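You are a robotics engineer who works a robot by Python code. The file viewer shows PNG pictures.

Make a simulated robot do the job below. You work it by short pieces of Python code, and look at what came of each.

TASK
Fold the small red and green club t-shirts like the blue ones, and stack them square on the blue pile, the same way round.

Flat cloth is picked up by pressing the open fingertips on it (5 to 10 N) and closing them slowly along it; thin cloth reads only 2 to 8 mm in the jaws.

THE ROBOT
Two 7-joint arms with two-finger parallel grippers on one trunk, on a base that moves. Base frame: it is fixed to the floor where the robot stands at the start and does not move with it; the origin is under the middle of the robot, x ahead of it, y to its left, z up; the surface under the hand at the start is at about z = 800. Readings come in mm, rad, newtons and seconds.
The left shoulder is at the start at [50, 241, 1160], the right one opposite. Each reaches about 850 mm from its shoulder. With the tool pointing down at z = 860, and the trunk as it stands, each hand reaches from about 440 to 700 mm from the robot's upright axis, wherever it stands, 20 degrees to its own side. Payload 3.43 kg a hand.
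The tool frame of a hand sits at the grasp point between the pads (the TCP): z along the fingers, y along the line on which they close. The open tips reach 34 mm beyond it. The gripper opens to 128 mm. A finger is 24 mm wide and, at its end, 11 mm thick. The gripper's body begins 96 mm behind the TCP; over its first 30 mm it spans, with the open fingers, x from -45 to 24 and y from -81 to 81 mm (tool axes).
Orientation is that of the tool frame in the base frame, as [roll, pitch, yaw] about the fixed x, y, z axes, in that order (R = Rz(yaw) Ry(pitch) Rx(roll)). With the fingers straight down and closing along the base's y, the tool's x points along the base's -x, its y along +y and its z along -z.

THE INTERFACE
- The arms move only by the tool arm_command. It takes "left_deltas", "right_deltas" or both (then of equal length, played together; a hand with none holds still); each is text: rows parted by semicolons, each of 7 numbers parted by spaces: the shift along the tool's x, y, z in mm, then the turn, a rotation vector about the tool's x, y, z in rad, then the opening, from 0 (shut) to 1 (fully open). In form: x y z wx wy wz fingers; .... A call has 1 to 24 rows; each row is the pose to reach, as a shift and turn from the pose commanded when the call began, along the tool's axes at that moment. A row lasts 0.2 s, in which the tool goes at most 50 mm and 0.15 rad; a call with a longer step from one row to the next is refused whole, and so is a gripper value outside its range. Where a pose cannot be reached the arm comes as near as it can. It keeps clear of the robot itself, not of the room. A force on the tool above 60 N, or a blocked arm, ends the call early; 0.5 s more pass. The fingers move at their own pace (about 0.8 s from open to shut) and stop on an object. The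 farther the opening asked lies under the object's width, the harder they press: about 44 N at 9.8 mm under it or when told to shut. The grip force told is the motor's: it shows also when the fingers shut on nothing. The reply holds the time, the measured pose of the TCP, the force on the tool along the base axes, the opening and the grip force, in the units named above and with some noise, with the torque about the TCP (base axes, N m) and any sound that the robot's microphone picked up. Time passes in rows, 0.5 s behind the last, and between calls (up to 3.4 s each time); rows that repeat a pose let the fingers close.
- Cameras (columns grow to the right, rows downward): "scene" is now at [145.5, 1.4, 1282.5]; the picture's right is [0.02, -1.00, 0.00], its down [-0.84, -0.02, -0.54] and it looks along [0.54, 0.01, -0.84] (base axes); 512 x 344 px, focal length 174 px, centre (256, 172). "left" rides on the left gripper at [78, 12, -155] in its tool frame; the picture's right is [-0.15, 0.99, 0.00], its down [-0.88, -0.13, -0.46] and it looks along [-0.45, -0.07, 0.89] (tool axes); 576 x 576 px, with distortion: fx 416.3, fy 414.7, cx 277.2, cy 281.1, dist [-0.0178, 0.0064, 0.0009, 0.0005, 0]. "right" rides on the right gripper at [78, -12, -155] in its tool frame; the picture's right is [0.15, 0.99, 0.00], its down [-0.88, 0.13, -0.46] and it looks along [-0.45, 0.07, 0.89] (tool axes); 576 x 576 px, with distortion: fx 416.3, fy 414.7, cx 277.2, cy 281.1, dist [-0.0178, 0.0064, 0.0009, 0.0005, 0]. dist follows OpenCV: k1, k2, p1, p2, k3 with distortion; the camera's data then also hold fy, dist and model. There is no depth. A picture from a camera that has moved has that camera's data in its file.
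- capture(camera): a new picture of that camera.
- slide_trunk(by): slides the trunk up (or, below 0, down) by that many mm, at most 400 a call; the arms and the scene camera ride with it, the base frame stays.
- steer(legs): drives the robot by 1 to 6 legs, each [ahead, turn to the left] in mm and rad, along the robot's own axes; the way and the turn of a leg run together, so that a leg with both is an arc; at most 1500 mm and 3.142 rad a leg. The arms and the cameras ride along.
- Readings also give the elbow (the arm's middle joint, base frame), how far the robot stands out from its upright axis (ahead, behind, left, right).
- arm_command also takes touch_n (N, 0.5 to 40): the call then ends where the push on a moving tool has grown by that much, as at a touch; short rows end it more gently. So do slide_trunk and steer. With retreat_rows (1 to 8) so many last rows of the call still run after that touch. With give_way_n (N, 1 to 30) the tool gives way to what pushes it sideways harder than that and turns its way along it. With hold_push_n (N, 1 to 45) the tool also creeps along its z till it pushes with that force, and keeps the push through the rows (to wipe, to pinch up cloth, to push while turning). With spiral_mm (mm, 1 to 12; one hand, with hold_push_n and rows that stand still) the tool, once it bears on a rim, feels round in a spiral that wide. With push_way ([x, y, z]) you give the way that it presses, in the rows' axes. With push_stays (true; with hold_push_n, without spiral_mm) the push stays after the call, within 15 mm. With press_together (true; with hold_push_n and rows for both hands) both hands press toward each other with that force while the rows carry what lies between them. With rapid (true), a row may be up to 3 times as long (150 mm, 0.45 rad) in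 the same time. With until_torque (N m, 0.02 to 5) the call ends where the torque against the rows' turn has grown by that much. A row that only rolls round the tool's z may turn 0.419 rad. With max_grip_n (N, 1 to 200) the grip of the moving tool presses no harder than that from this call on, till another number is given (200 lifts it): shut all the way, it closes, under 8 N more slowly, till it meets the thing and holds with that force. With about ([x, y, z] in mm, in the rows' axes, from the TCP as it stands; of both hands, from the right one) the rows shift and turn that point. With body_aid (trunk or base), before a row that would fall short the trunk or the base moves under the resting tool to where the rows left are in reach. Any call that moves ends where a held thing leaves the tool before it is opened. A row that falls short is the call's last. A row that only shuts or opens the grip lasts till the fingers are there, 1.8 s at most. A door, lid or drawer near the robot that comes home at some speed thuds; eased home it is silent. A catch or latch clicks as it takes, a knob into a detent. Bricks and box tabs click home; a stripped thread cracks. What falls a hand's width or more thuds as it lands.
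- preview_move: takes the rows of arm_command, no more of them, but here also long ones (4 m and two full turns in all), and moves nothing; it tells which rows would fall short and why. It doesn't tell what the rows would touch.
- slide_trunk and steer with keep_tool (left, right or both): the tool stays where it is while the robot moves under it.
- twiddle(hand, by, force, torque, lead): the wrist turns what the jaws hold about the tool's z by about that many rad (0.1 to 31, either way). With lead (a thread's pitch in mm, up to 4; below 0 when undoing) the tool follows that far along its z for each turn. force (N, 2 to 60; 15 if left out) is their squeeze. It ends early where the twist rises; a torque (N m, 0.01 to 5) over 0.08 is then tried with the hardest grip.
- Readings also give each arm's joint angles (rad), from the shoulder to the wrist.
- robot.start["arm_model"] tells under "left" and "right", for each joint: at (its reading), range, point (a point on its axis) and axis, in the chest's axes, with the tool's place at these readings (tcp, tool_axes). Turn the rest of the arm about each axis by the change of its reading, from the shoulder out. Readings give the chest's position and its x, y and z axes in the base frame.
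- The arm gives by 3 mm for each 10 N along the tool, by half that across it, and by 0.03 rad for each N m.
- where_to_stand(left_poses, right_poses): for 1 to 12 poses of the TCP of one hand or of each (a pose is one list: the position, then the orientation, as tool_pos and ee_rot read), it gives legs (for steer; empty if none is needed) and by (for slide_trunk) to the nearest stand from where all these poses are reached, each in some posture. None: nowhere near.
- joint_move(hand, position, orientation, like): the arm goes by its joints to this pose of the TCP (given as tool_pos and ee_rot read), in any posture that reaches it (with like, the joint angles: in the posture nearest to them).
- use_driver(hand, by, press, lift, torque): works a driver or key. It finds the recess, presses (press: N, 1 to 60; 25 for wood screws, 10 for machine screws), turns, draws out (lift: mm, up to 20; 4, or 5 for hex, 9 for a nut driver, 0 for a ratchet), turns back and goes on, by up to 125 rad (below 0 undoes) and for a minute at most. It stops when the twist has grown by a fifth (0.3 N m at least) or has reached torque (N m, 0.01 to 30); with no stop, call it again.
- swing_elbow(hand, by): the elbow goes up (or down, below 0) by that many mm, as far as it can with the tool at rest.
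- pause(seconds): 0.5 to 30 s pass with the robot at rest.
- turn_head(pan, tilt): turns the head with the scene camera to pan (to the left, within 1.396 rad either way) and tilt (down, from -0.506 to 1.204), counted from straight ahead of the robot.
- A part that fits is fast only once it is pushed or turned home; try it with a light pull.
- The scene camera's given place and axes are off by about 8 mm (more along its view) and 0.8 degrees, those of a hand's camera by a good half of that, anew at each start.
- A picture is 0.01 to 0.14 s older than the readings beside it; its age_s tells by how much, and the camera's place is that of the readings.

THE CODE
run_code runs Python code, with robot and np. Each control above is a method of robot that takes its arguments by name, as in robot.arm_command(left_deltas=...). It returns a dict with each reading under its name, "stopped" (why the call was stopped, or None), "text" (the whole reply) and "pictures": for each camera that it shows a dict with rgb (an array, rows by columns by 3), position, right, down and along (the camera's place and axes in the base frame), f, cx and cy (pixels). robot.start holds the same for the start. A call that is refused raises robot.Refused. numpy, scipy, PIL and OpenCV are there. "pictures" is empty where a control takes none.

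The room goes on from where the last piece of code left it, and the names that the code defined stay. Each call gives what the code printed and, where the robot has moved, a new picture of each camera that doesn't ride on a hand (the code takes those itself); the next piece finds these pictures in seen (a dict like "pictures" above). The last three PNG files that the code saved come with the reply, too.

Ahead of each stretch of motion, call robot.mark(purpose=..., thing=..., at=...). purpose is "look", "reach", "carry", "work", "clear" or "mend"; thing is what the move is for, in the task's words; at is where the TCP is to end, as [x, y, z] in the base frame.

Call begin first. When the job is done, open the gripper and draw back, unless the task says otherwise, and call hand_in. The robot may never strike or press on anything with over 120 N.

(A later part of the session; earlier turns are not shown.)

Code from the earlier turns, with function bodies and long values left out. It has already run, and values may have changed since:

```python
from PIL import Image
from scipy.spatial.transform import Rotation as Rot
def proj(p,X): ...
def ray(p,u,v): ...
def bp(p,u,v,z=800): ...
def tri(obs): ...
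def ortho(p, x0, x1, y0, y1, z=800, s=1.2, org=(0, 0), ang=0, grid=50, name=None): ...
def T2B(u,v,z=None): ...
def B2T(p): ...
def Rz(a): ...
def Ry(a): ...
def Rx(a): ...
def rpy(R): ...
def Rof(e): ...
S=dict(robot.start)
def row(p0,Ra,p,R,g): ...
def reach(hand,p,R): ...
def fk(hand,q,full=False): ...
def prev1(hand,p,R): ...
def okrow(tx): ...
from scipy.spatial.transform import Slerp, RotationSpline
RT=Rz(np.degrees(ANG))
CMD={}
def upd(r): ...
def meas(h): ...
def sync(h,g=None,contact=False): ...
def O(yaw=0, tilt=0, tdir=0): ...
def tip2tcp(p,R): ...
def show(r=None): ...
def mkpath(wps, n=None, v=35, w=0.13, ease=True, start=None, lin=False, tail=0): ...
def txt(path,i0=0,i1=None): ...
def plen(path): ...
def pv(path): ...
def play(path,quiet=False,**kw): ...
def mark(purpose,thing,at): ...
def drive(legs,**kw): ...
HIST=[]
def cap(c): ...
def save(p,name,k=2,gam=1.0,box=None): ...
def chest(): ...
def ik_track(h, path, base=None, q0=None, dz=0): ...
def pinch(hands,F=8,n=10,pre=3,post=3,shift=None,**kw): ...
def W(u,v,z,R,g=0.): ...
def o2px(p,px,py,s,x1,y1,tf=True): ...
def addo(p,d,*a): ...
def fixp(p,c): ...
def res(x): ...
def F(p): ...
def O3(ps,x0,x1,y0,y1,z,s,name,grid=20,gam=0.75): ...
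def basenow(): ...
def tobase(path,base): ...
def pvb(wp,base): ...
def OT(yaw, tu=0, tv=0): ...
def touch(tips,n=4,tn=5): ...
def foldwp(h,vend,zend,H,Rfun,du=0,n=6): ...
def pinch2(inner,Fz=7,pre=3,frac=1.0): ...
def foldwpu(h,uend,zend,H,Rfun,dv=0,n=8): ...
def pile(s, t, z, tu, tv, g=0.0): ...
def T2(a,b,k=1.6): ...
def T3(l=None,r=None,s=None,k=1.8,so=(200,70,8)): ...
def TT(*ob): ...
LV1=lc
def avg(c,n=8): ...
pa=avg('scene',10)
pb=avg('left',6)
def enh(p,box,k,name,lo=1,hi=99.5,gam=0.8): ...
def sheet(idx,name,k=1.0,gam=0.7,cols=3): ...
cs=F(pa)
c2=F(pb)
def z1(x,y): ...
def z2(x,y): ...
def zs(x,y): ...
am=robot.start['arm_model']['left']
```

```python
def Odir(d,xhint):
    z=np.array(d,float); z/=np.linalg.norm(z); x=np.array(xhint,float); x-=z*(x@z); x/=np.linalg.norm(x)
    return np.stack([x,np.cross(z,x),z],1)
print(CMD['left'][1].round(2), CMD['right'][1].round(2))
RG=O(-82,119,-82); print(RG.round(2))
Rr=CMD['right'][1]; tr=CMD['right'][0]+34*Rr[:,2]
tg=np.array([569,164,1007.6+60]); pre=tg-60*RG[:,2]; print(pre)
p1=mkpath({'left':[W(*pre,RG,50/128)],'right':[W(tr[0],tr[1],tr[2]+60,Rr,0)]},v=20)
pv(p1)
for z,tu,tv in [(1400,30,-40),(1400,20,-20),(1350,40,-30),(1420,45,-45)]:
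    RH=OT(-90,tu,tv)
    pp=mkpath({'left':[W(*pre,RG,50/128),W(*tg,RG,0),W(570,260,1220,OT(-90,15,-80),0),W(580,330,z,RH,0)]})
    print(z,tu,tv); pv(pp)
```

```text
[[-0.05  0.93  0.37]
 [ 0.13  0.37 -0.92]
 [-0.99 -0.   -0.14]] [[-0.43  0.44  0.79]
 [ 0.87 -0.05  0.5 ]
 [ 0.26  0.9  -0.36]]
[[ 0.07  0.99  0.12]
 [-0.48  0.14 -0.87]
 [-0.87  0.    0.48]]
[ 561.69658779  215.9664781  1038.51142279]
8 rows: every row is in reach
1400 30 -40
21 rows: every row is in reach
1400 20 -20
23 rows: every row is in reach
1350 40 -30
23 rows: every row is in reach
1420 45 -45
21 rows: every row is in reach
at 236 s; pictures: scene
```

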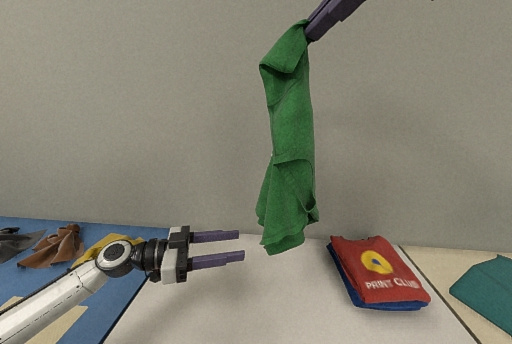

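```python
mark('reach','green t-shirt hem corner',tip2tcp(tg,RG))
play(p1)
pl=cap('left'); ps=cap('scene')
save(pl,'l.png',2,0.7); save(ps,'s.png',2.5,0.75)
print(proj(F(pl),T2B(np.array([561,180,1045.])))*2, proj(F(ps),T2B(np.array([561,180,1045.])))*2.5)
```

```text
left tcp [ 557.1  245.6 1021.2] tip [ 561.1  216.1 1037.7] F [-4.0, 2.5, -3.7] gap 51.6 grip 0.0 q [ 0.43  0.28 -0.41  1.37  2.48 -1.22 -1.65] elb [234. 504. 894.]
right tcp [ 550.7  110.8 1510.3] tip [ 577.6  127.8 1498. ] F [-0.9, 1.2, -2.3] gap 2.8 grip 44.1 q [ 2.5   0.6  -1.28  1.44 -1.49  1.4  -0.68] elb [ 332. -210. 1377.]
t 238.2 base(T) [ 84.5 164.5] 7.0 chest z 1159.5
>> left joints allow a turn about the tool's z of: [1.571, -4.887]
>> right joints allow a turn about the tool's z of: [3.665, -2.269]
Traceback (most recent call last):
  File "code70", line 6, in <module>
    print(proj(F(pl),T2B(np.array([561,180,1045.])))*2, proj(F(ps),T2B(np.array([561,180,1045.])))*2.5)
                     ~~~^^^^^^^^^^^^^^^^^^^^^^^^^^^
TypeError: T2B() missing 1 required positional argument: 'v'
at 238 s; pictures: scene, l.png, s.png
```

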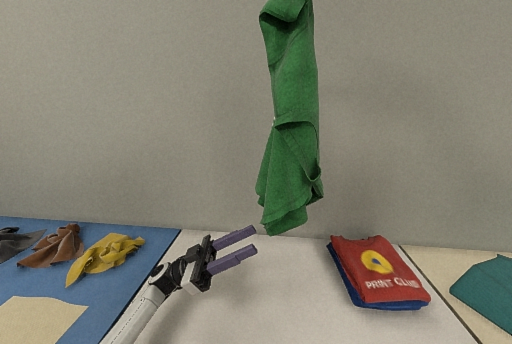

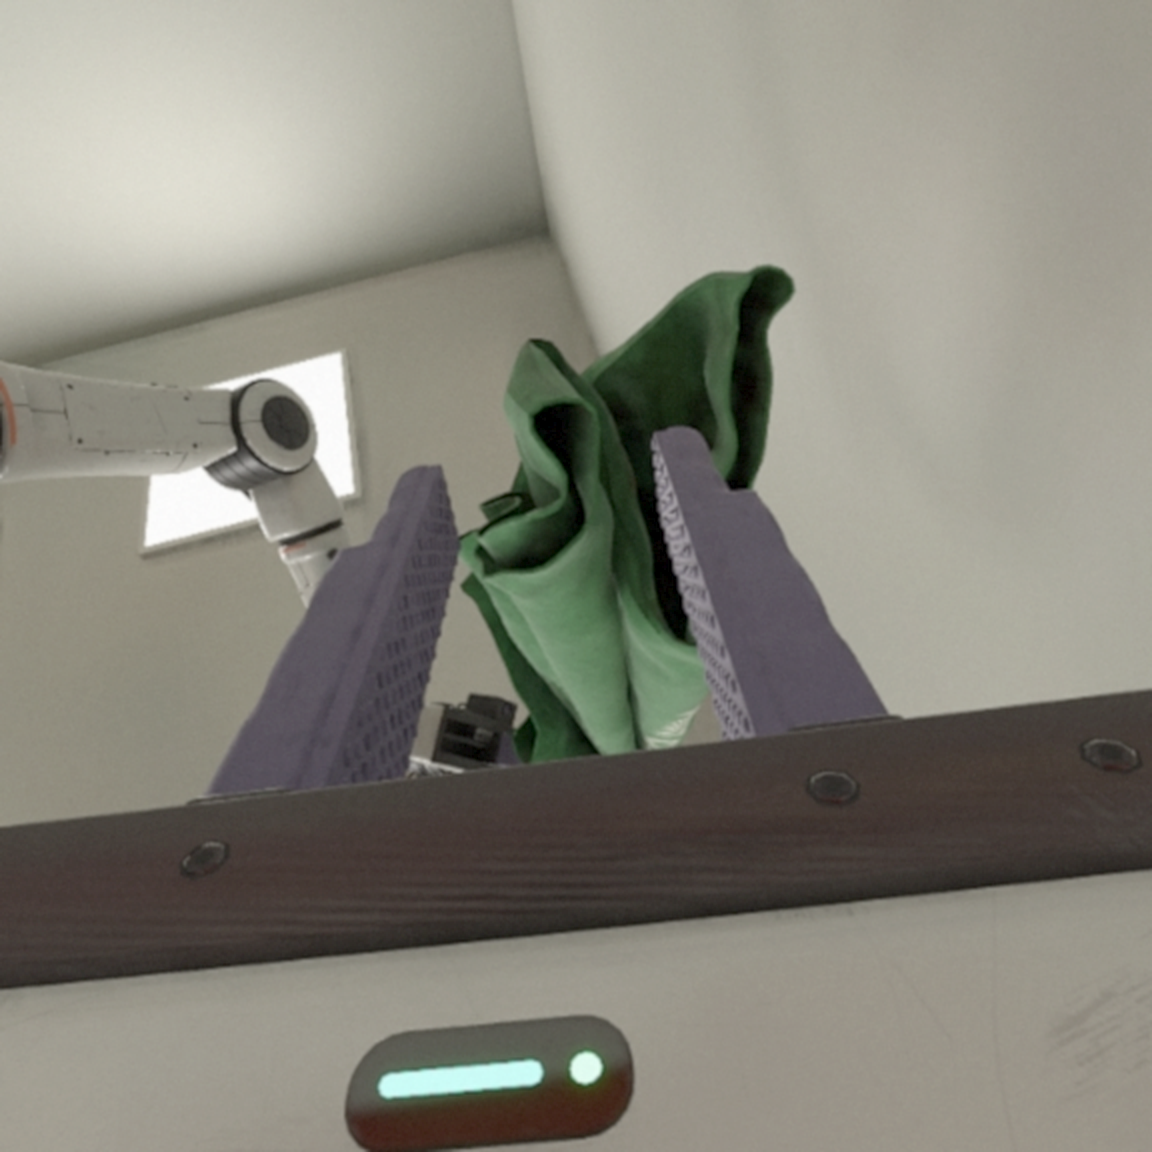

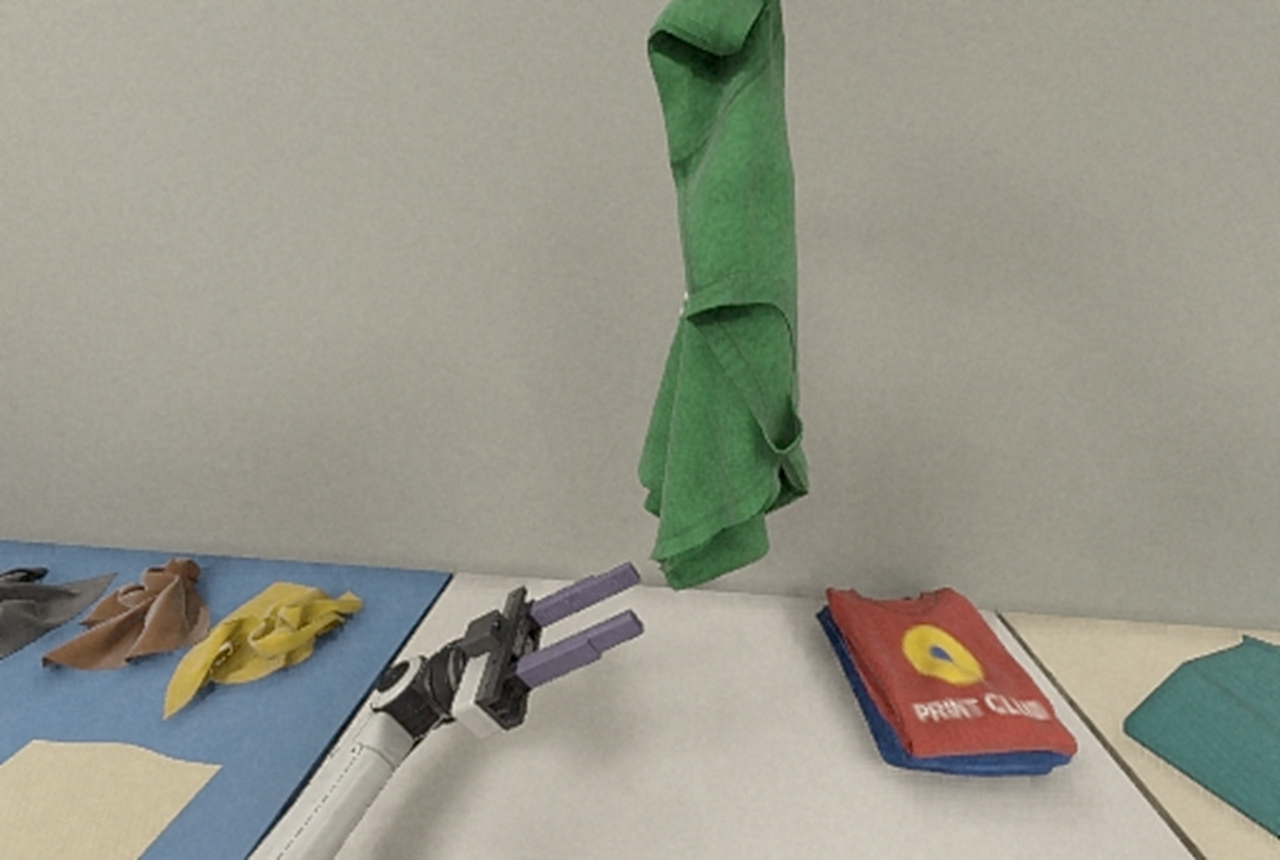

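```python
def TB(p): return RT@np.array(p,float)
pl=cap('left'); ps=cap('scene'); cl=F(pl); cs=F(ps)
for q in [(561,180,1045),(579,182,1047),(573,195,1075),(566,99,1090),(569,164,1067.6)]:
    print(q,(proj(cl,TB(q))*2).round(0),(proj(cs,TB(q))*2.5).round(0))
X,e=tri([(cl,527/2,415/2),(cs,675/2.5,588/2.5)]); print(B2T(X).round(1),e)
save(pl,'l.png',6,0.6,box=(210,150,370,330))
```

```text
(561, 180, 1045) [531. 413.] [674. 588.]
(579, 182, 1047) [595. 407.] [673. 573.]
(573, 195, 1075) [595. 507.] [659. 553.]
(566, 99, 1090) [522. 347.] [767. 551.]
(569, 164, 1067.6) [557. 422.] [692. 564.]
[ 559.8  179.2 1046.2] [array([0.1, 0.1]), array([0., 0.])]
at 238 s; pictures: l.png
```

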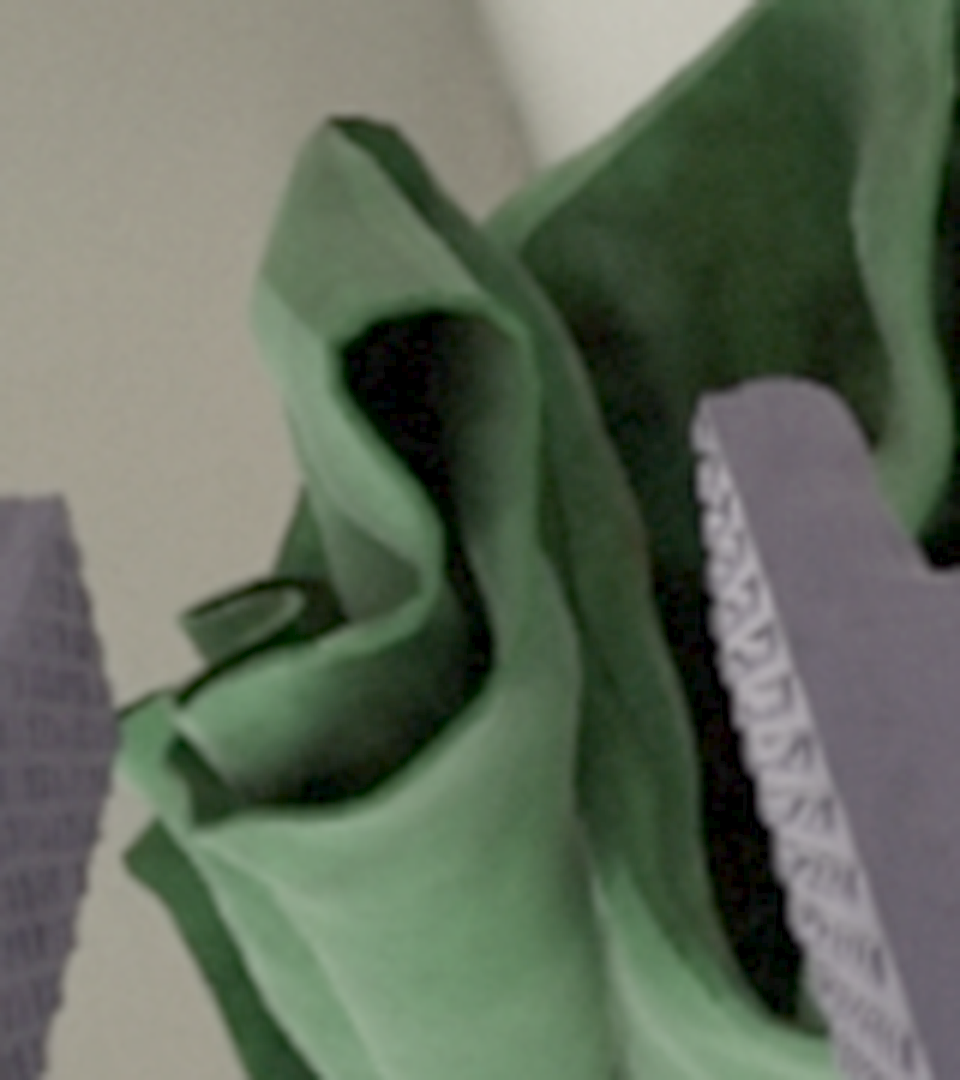

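```python
tg=np.array([568.,163,1068])
p=mkpath({'left':[W(*tg,RG,48/128)]},n=5)
a,R_,g=p['left'][-1]
p['left']+=[(a,R_,gg/128) for gg in (34,20,0,0,0)]
play(p)
pl=cap('left'); ps=cap('scene')
save(pl,'l.png',2,0.7); save(ps,'s.png',6,0.75,box=(200,120,360,290))
```

```text
left tcp [ 564.   191.8 1051. ] tip [ 568.1  162.3 1067.4] F [-4.9, 4.1, -4.2] gap 2.8 grip 20.9 q [ 0.47  0.2  -0.46  1.43  2.41 -1.09 -1.6 ] elb [250. 478. 895.]
right tcp [ 551.1  110.8 1510. ] tip [ 577.8  127.7 1497.7] F [-0.9, 1.3, -2.5] gap 2.8 grip 44.0 q [ 2.5   0.6  -1.28  1.44 -1.49  1.4  -0.68] elb [ 332. -211. 1377.]
t 245.9 base(T) [ 84.5 164.5] 7.0 chest z 1159.6
>> left joints allow a turn about the tool's z of: [1.571, -4.887]
at 246 s; pictures: scene, l.png, s.png
```

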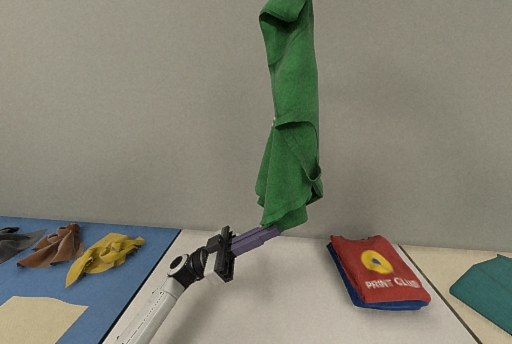

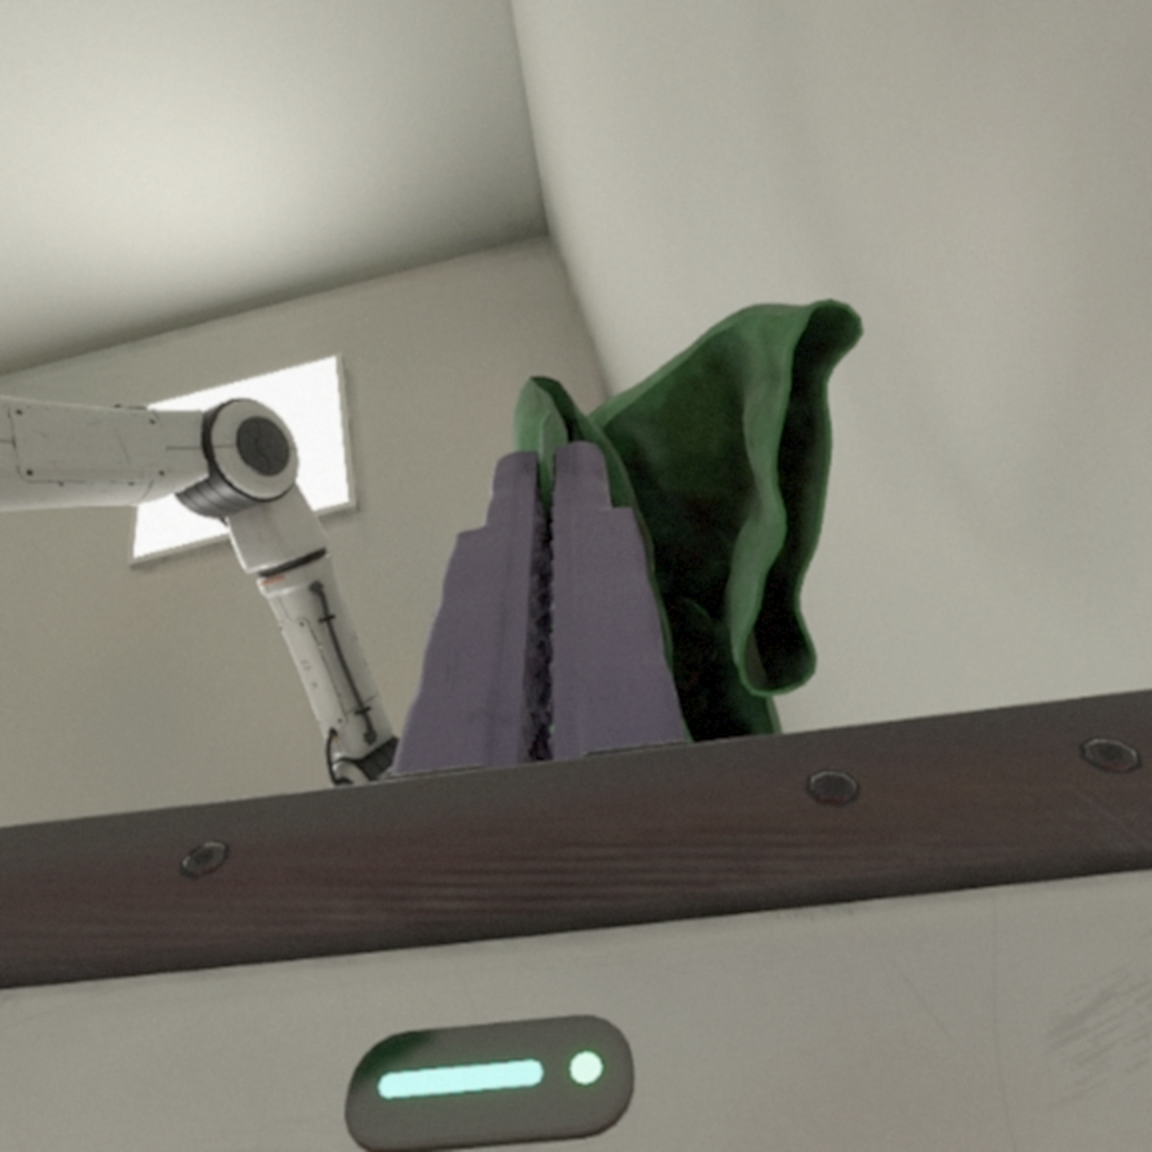

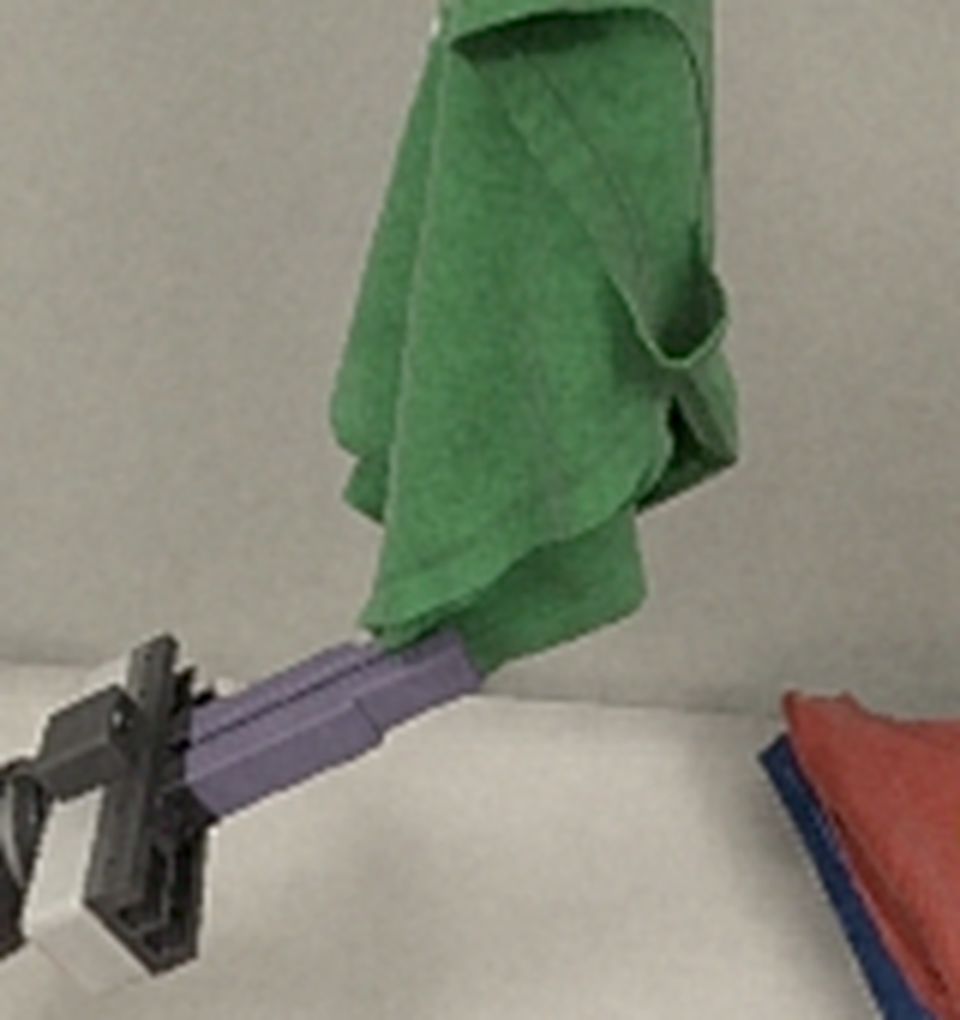

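```python
RH=OT(-90,25,-35); RR2=OT(-90,22,78)
Rr=CMD['right'][1]
def slerpR(A,B,t): return Slerp([0,1],Rot.from_matrix([A,B]))(t).as_matrix()
wp={'left':[W(570,280,1125,slerpR(RG,RH,.3)),W(575,345,1260,slerpR(RG,RH,.68)),W(580,305,1420,RH)],
    'right':[W(570,45,1440,slerpR(Rr,RR2,.3)),W(555,-15,1300,slerpR(Rr,RR2,.68)),W(540,-10,1135,RR2)]}
p=mkpath(wp,v=30,w=0.11)
for h in p: p[h]+=[p[h][-1]]*3
p['right'][-3:]=[(p['right'][-1][0],RR2,50/128)]*3
print([round(float(np.linalg.norm(a[0]+34*a[1][:,2]-b[0]-34*b[1][:,2]))) for a,b in zip(p['left'],p['right'])])
if pv(p):
    mark('work','green t-shirt: hang it from the hem corner',p['left'][-1][0])
    play(p)
    ps=avg('scene',4); pr=cap('right'); pl=cap('left')
    save(ps,'s.png',2.5,0.75); save(pr,'r.png',2,0.7); save(pl,'l.png',1.5,0.7)
```

```text
[429, 423, 415, 408, 400, 392, 383, 375, 369, 366, 365, 362, 361, 365, 374, 387, 405, 420, 427, 427, 427, 427]
22 rows: every row is in reach
left tcp [ 565.5  322.2 1444.6] tip [ 579.9  304.4 1419.4] F [-0.6, 2.0, 1.5] gap 2.8 grip 20.5 q [ 2.26  0.27 -0.92  0.71  1.74 -1.89 -0.75] elb [ 319.  502. 1363.]
right tcp [ 527.8  -41.2 1141.1] tip [ 540.6  -10.4 1134.5] F [-2.3, 2.2, 0.2] gap 50.0 grip 0.1 q [ 1.73  1.73 -1.62  2.11 -0.38  0.74 -1.27] elb [ 168. -381. 1155.]
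t 251.2 base(T) [ 84.5 164.5] 7.0 chest z 1160.1
>> left joints allow a turn about the tool's z of: [2.269, -3.665]
>> right joints allow a turn about the tool's z of: [5.411, -1.745]
at 255 s; pictures: scene, s.png, r.png, l.png
```

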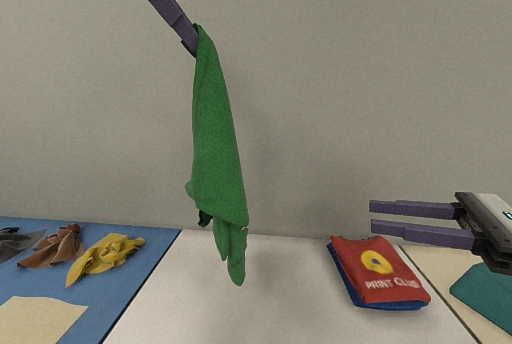

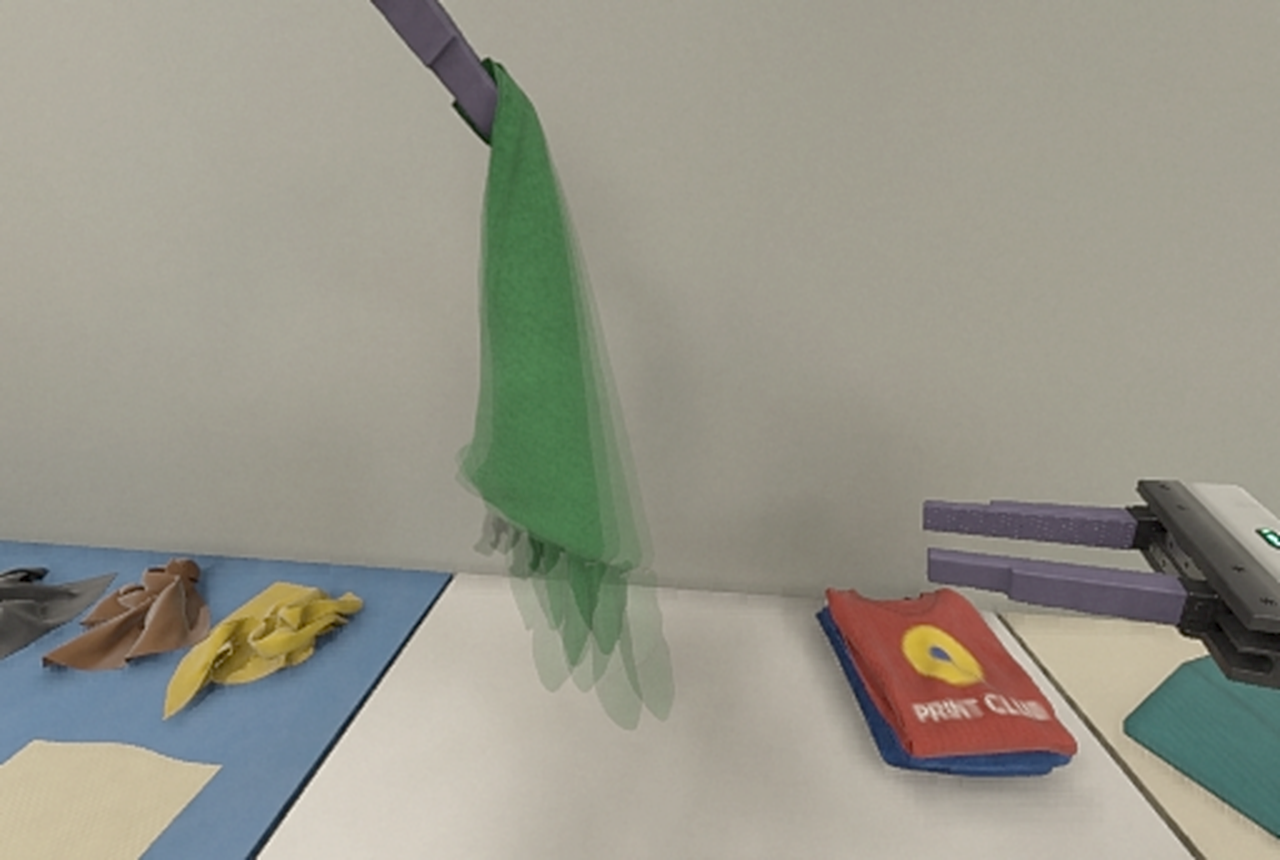

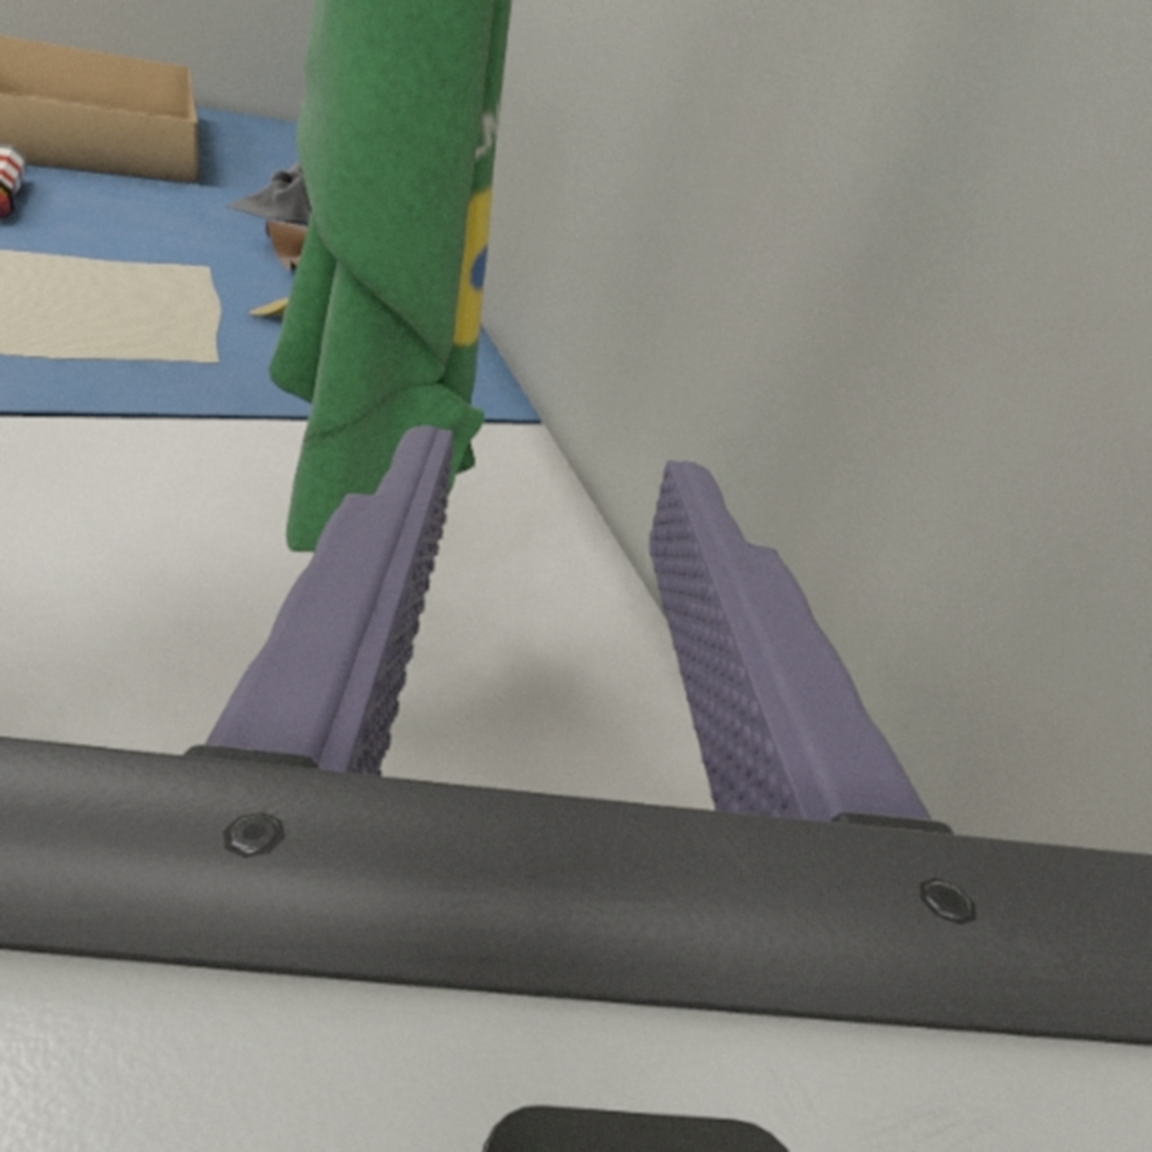

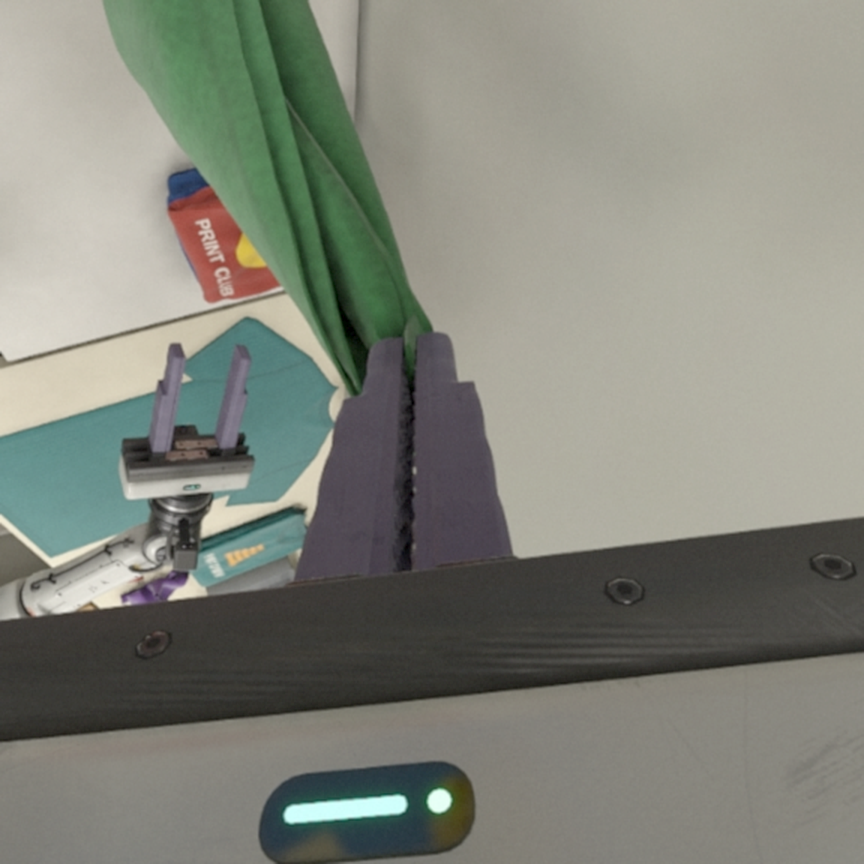

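```python
fr=[cap('scene') for _ in range(6)]
def bottom(p):
    a=p['rgb'].astype(int); m=(a[...,1]>a[...,0]+15)&(a[...,1]>a[...,2]+10); m[:,300:]=0; ys,xs=np.nonzero(m); return xs[ys>240].mean().round(1), ys.max()
print([bottom(p) for p in fr])
ps=fr[-1]; pr=cap('right'); pl=cap('left')
enh(ps,(160,10,280,300),5,'s.png',gam=1.0); save(pr,'r.png',2,0.6); save(pl,'l.png',2,0.6)
```

```text
[(np.float64(234.4), np.int64(283)), (np.float64(234.2), np.int64(285)), (np.float64(234.2), np.int64(285)), (np.float64(234.2), np.int64(285)), (np.float64(234.2), np.int64(285)), (np.float64(234.2), np.int64(285))]
at 259 s; pictures: s.png, r.png, l.png
```

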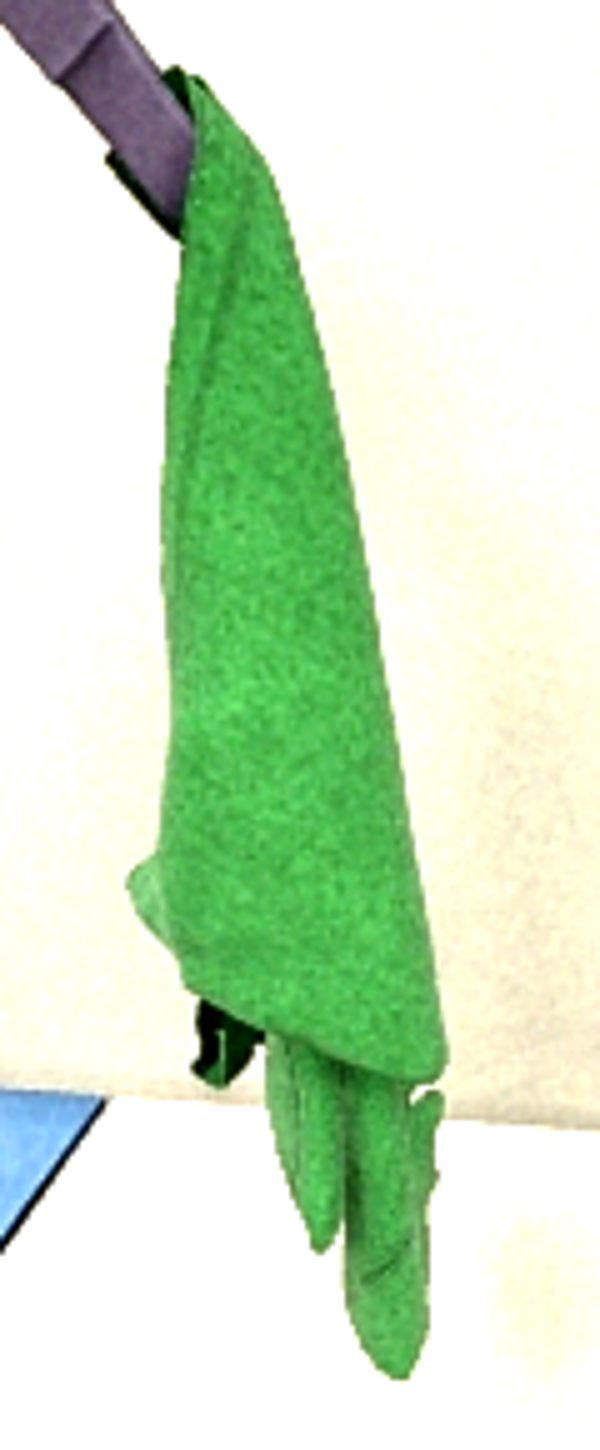

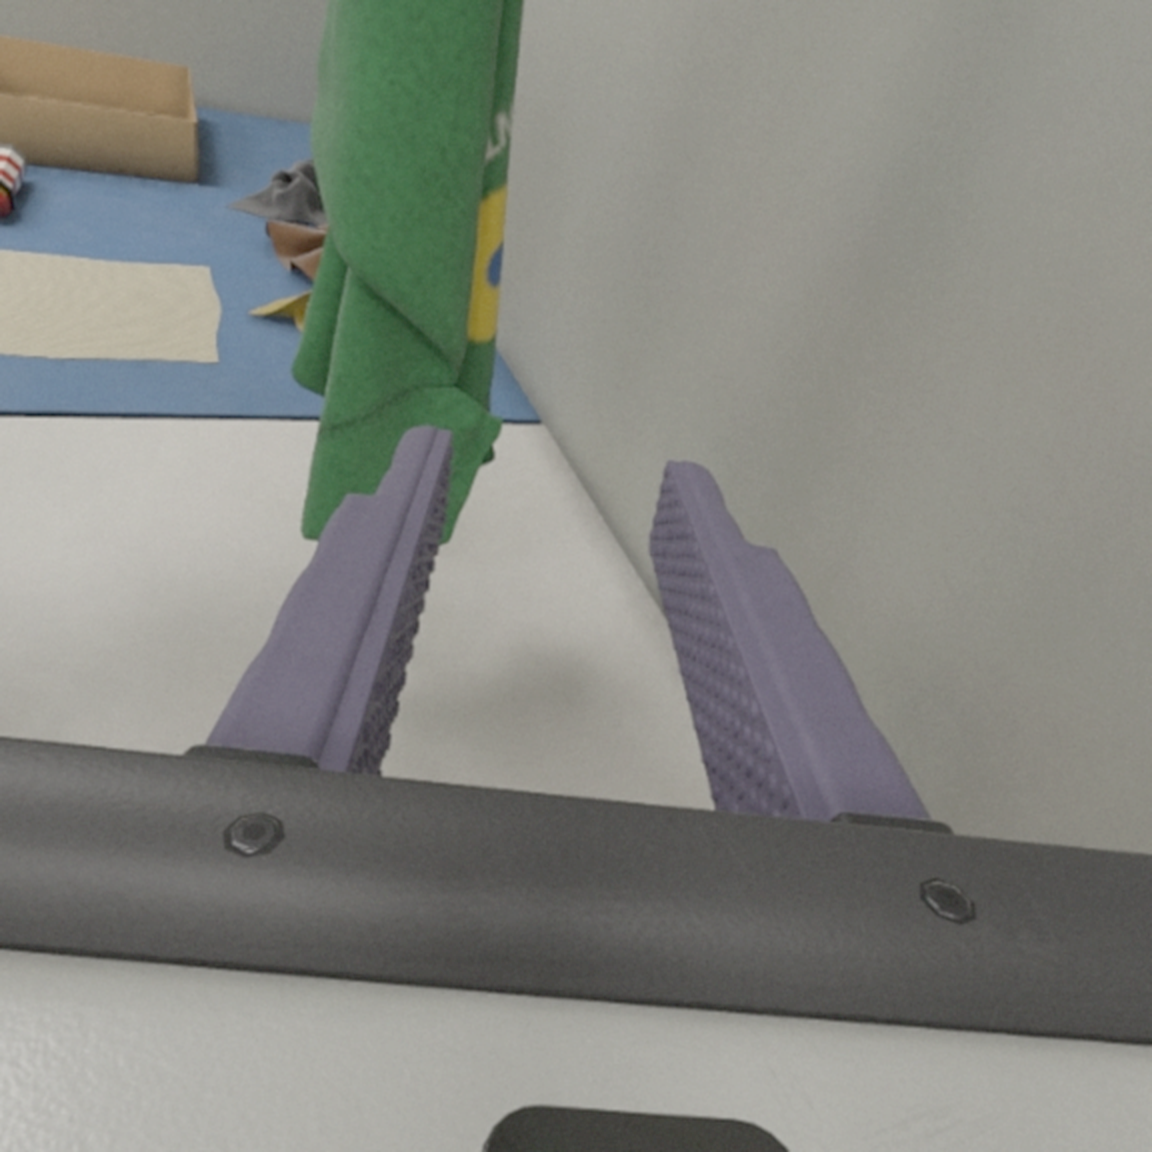

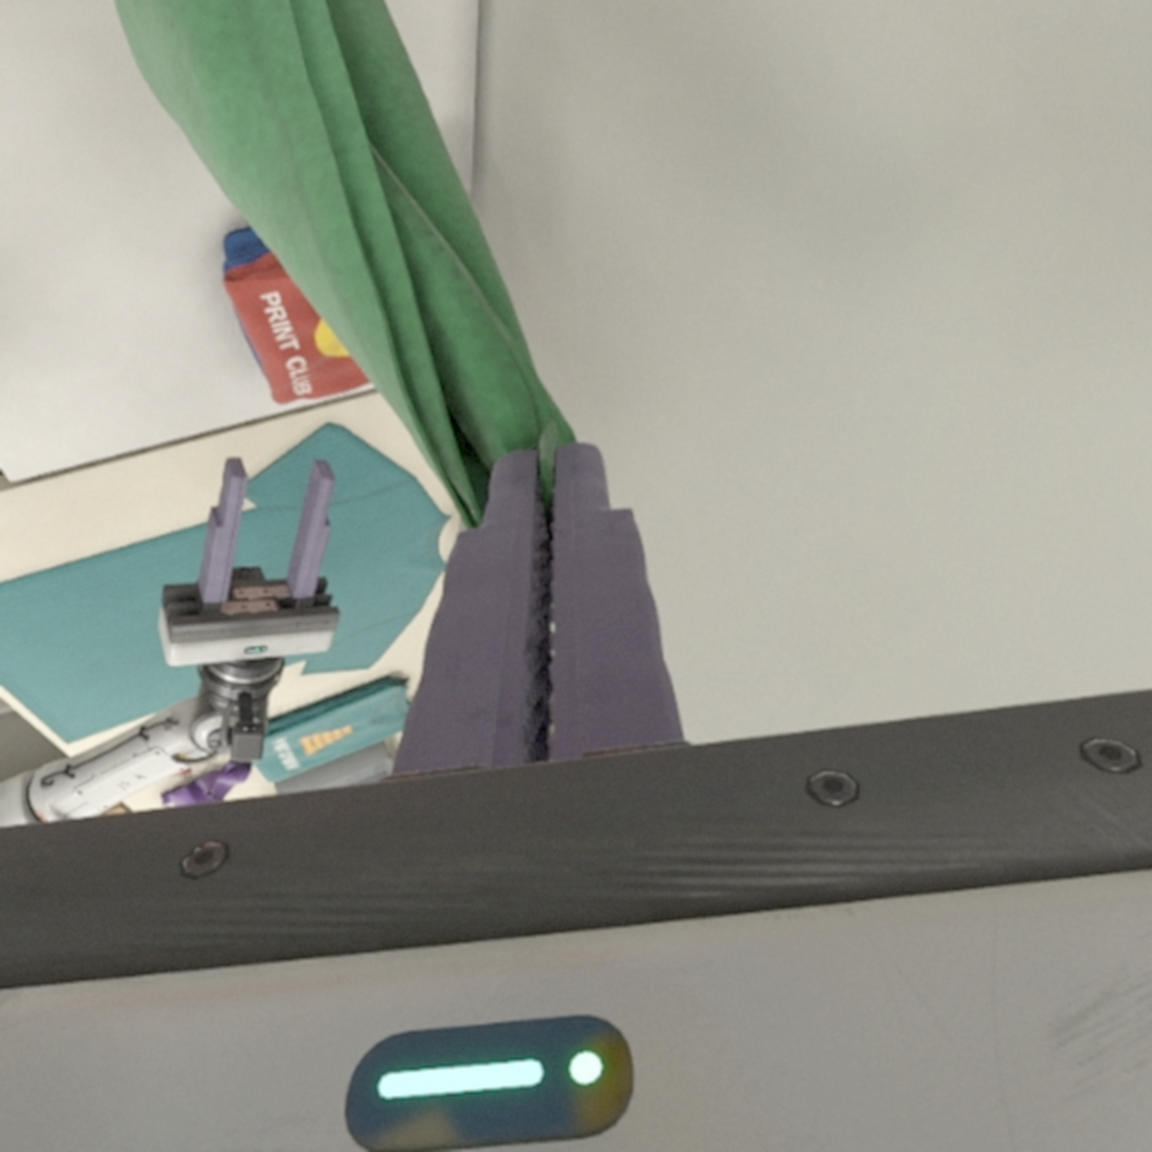

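```python
cs=F(ps); cr=F(pr); cl=F(pl)
def zs(x,y): return (cs,160+x/5-.5,10+y/5-.5)
for nm,obs in [('armpit',[zs(438,1078),(cr,457/2,383/2)]),('bottom',[zs(400,1378),(cr,312/2,538/2)]),('neck',[zs(322,1250),(cr,305/2,390/2)]),('cuffc',[zs(435,1095),(cr,499/2,422/2)]),('front',[zs(300,1040),(cr,345/2,262/2)])]:
    X,e=tri(obs); print(nm,B2T(X).round(0),e)
G=CMD['left'][0]+34*CMD['left'][1][:,2]
for px in [(128,885),(160,850),(185,985),(220,1085)]:
    o=B2T(np.array(cs['position'])); d=B2T(ray(*zs(*px)))
    print(px)
    for u in (520,550,580,610,640):
        X=o+d*(u-o[0])/d[0]; print('  ',X.round(0),round(np.linalg.norm(X-G)),(proj(cl,TB(X))*2).round(0),(proj(cr,TB(X))*2).round(0))
```

```text
armpit [ 603.  240. 1030.] [array([0.2, 1.5]), array([ 2.2, -2.6])]
bottom [528. 252. 909.] [array([-0.1, -0.5]), array([-0.7,  0.7])]
neck [526. 285. 996.] [array([0. , 0.1]), array([ 0.1, -0.2])]
cuffc [634. 248. 997.] [array([-0. , -0.1]), array([-0.2,  0.2])]
front [ 552.  294. 1080.] [array([0.6, 5.5]), array([ 6.7, -9.2])]
(128, 885)
   [ 520.  342. 1189.] 241 [ 81. -77.] [292. -21.]
   [ 550.  360. 1173.] 255 [ 153. -173.] [346.  24.]
   [ 580.  378. 1156.] 274 [ 223. -269.] [392.  61.]
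   [ 610.  395. 1139.] 297 [ 293. -363.] [432.  94.]
   [ 640.  413. 1122.] 322 [ 362. -457.] [467. 123.]
(160, 850)
   [ 520.  327. 1205.] 225 [107.  -1.] [297. -54.]
   [ 550.  343. 1190.] 236 [179. -87.] [354.  -9.]
   [ 580.  359. 1174.] 251 [ 251. -172.] [403.  31.]
   [ 610.  375. 1159.] 272 [ 321. -256.] [445.  65.]
   [ 640.  391. 1144.] 295 [ 389. -338.] [482.  95.]
(185, 985)
   [ 520.  326. 1145.] 282 [ 75. -80.] [293.  87.]
   [ 550.  342. 1124.] 300 [ 138. -166.] [345. 132.]
   [ 580.  358. 1102.] 322 [ 198. -248.] [389. 170.]
   [ 610.  374. 1081.] 348 [ 256. -328.] [428. 204.]
   [ 640.  390. 1059.] 376 [ 312. -405.] [462. 233.]
(220, 1085)
   [ 520.  318. 1096.] 330 [  61. -114.] [292. 192.]
   [ 550.  334. 1069.] 354 [ 116. -193.] [341. 237.]
   [ 580.  349. 1042.] 380 [ 168. -269.] [383. 275.]
   [ 610.  364. 1015.] 410 [ 218. -342.] [419. 308.]
   [640. 379. 988.] 442 [ 266. -411.] [451. 336.]
at 259 s; pictures: none, as the robot has not moved
```

```python
for mid,end in [((545,315,1335,O(-90+50,16,-45)),(570,300,1330,O(-90+150,24,-35))),((520,325,1335,O(-90+50,14,-40)),(560,300,1330,O(-90+150,28,-35)))]:
    p=mkpath({'left':[W(*mid),W(*end)]},v=25,w=0.135)
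    pv(p)
print(O(-90,42,-50).round(2)); print(CMD['left'][1].round(2))
import re
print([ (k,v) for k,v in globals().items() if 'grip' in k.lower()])
```

```text
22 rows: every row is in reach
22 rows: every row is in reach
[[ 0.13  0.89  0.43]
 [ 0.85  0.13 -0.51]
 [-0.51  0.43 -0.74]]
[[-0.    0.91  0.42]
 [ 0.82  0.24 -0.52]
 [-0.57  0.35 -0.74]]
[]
at 259 s; pictures: scene
```

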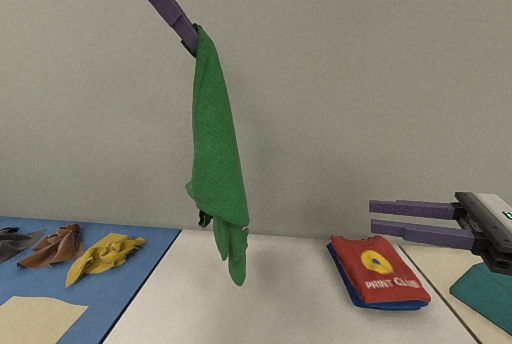

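```python
RL3=O(-90+150,24,-35)
p=mkpath({'left':[W(555,312,1350,O(-90+50,18,-45)),W(575,295,1335,RL3)]},v=25,w=0.135)
if pv(p):
    mark('work','green t-shirt: turn its second hem corner to the right hand',p['left'][-1][0])
    play(p,max_grip_n=200)
    ps=cap('scene'); pr=cap('right'); pl=cap('left')
    save(ps,'s.png',2.5,0.75); save(pr,'r.png',2,0.6); save(pl,'l.png',1.5,0.6)
```

```text
22 rows: every row is in reach
left tcp [ 563.3  301.8 1365.4] tip [ 574.7  293.9 1334.3] F [-1.0, 1.8, -0.2] gap 2.8 grip 20.0 q [ 2.5   0.25 -1.78  0.87  2.29 -1.74  1.67] elb [ 280.  487. 1404.]
right tcp [ 527.9  -40.9 1141.1] tip [ 540.7  -10.1 1134.5] F [-1.1, 1.3, 0.0] gap 50.0 grip 0.0 q [ 1.73  1.73 -1.62  2.11 -0.38  0.74 -1.27] elb [ 168. -381. 1156.]
t 263.9 base(T) [ 84.5 164.5] 7.0 chest z 1160.9
>> left joints allow a turn about the tool's z of: [4.712, -1.396]
at 266 s; pictures: scene, s.png, r.png, l.png
```

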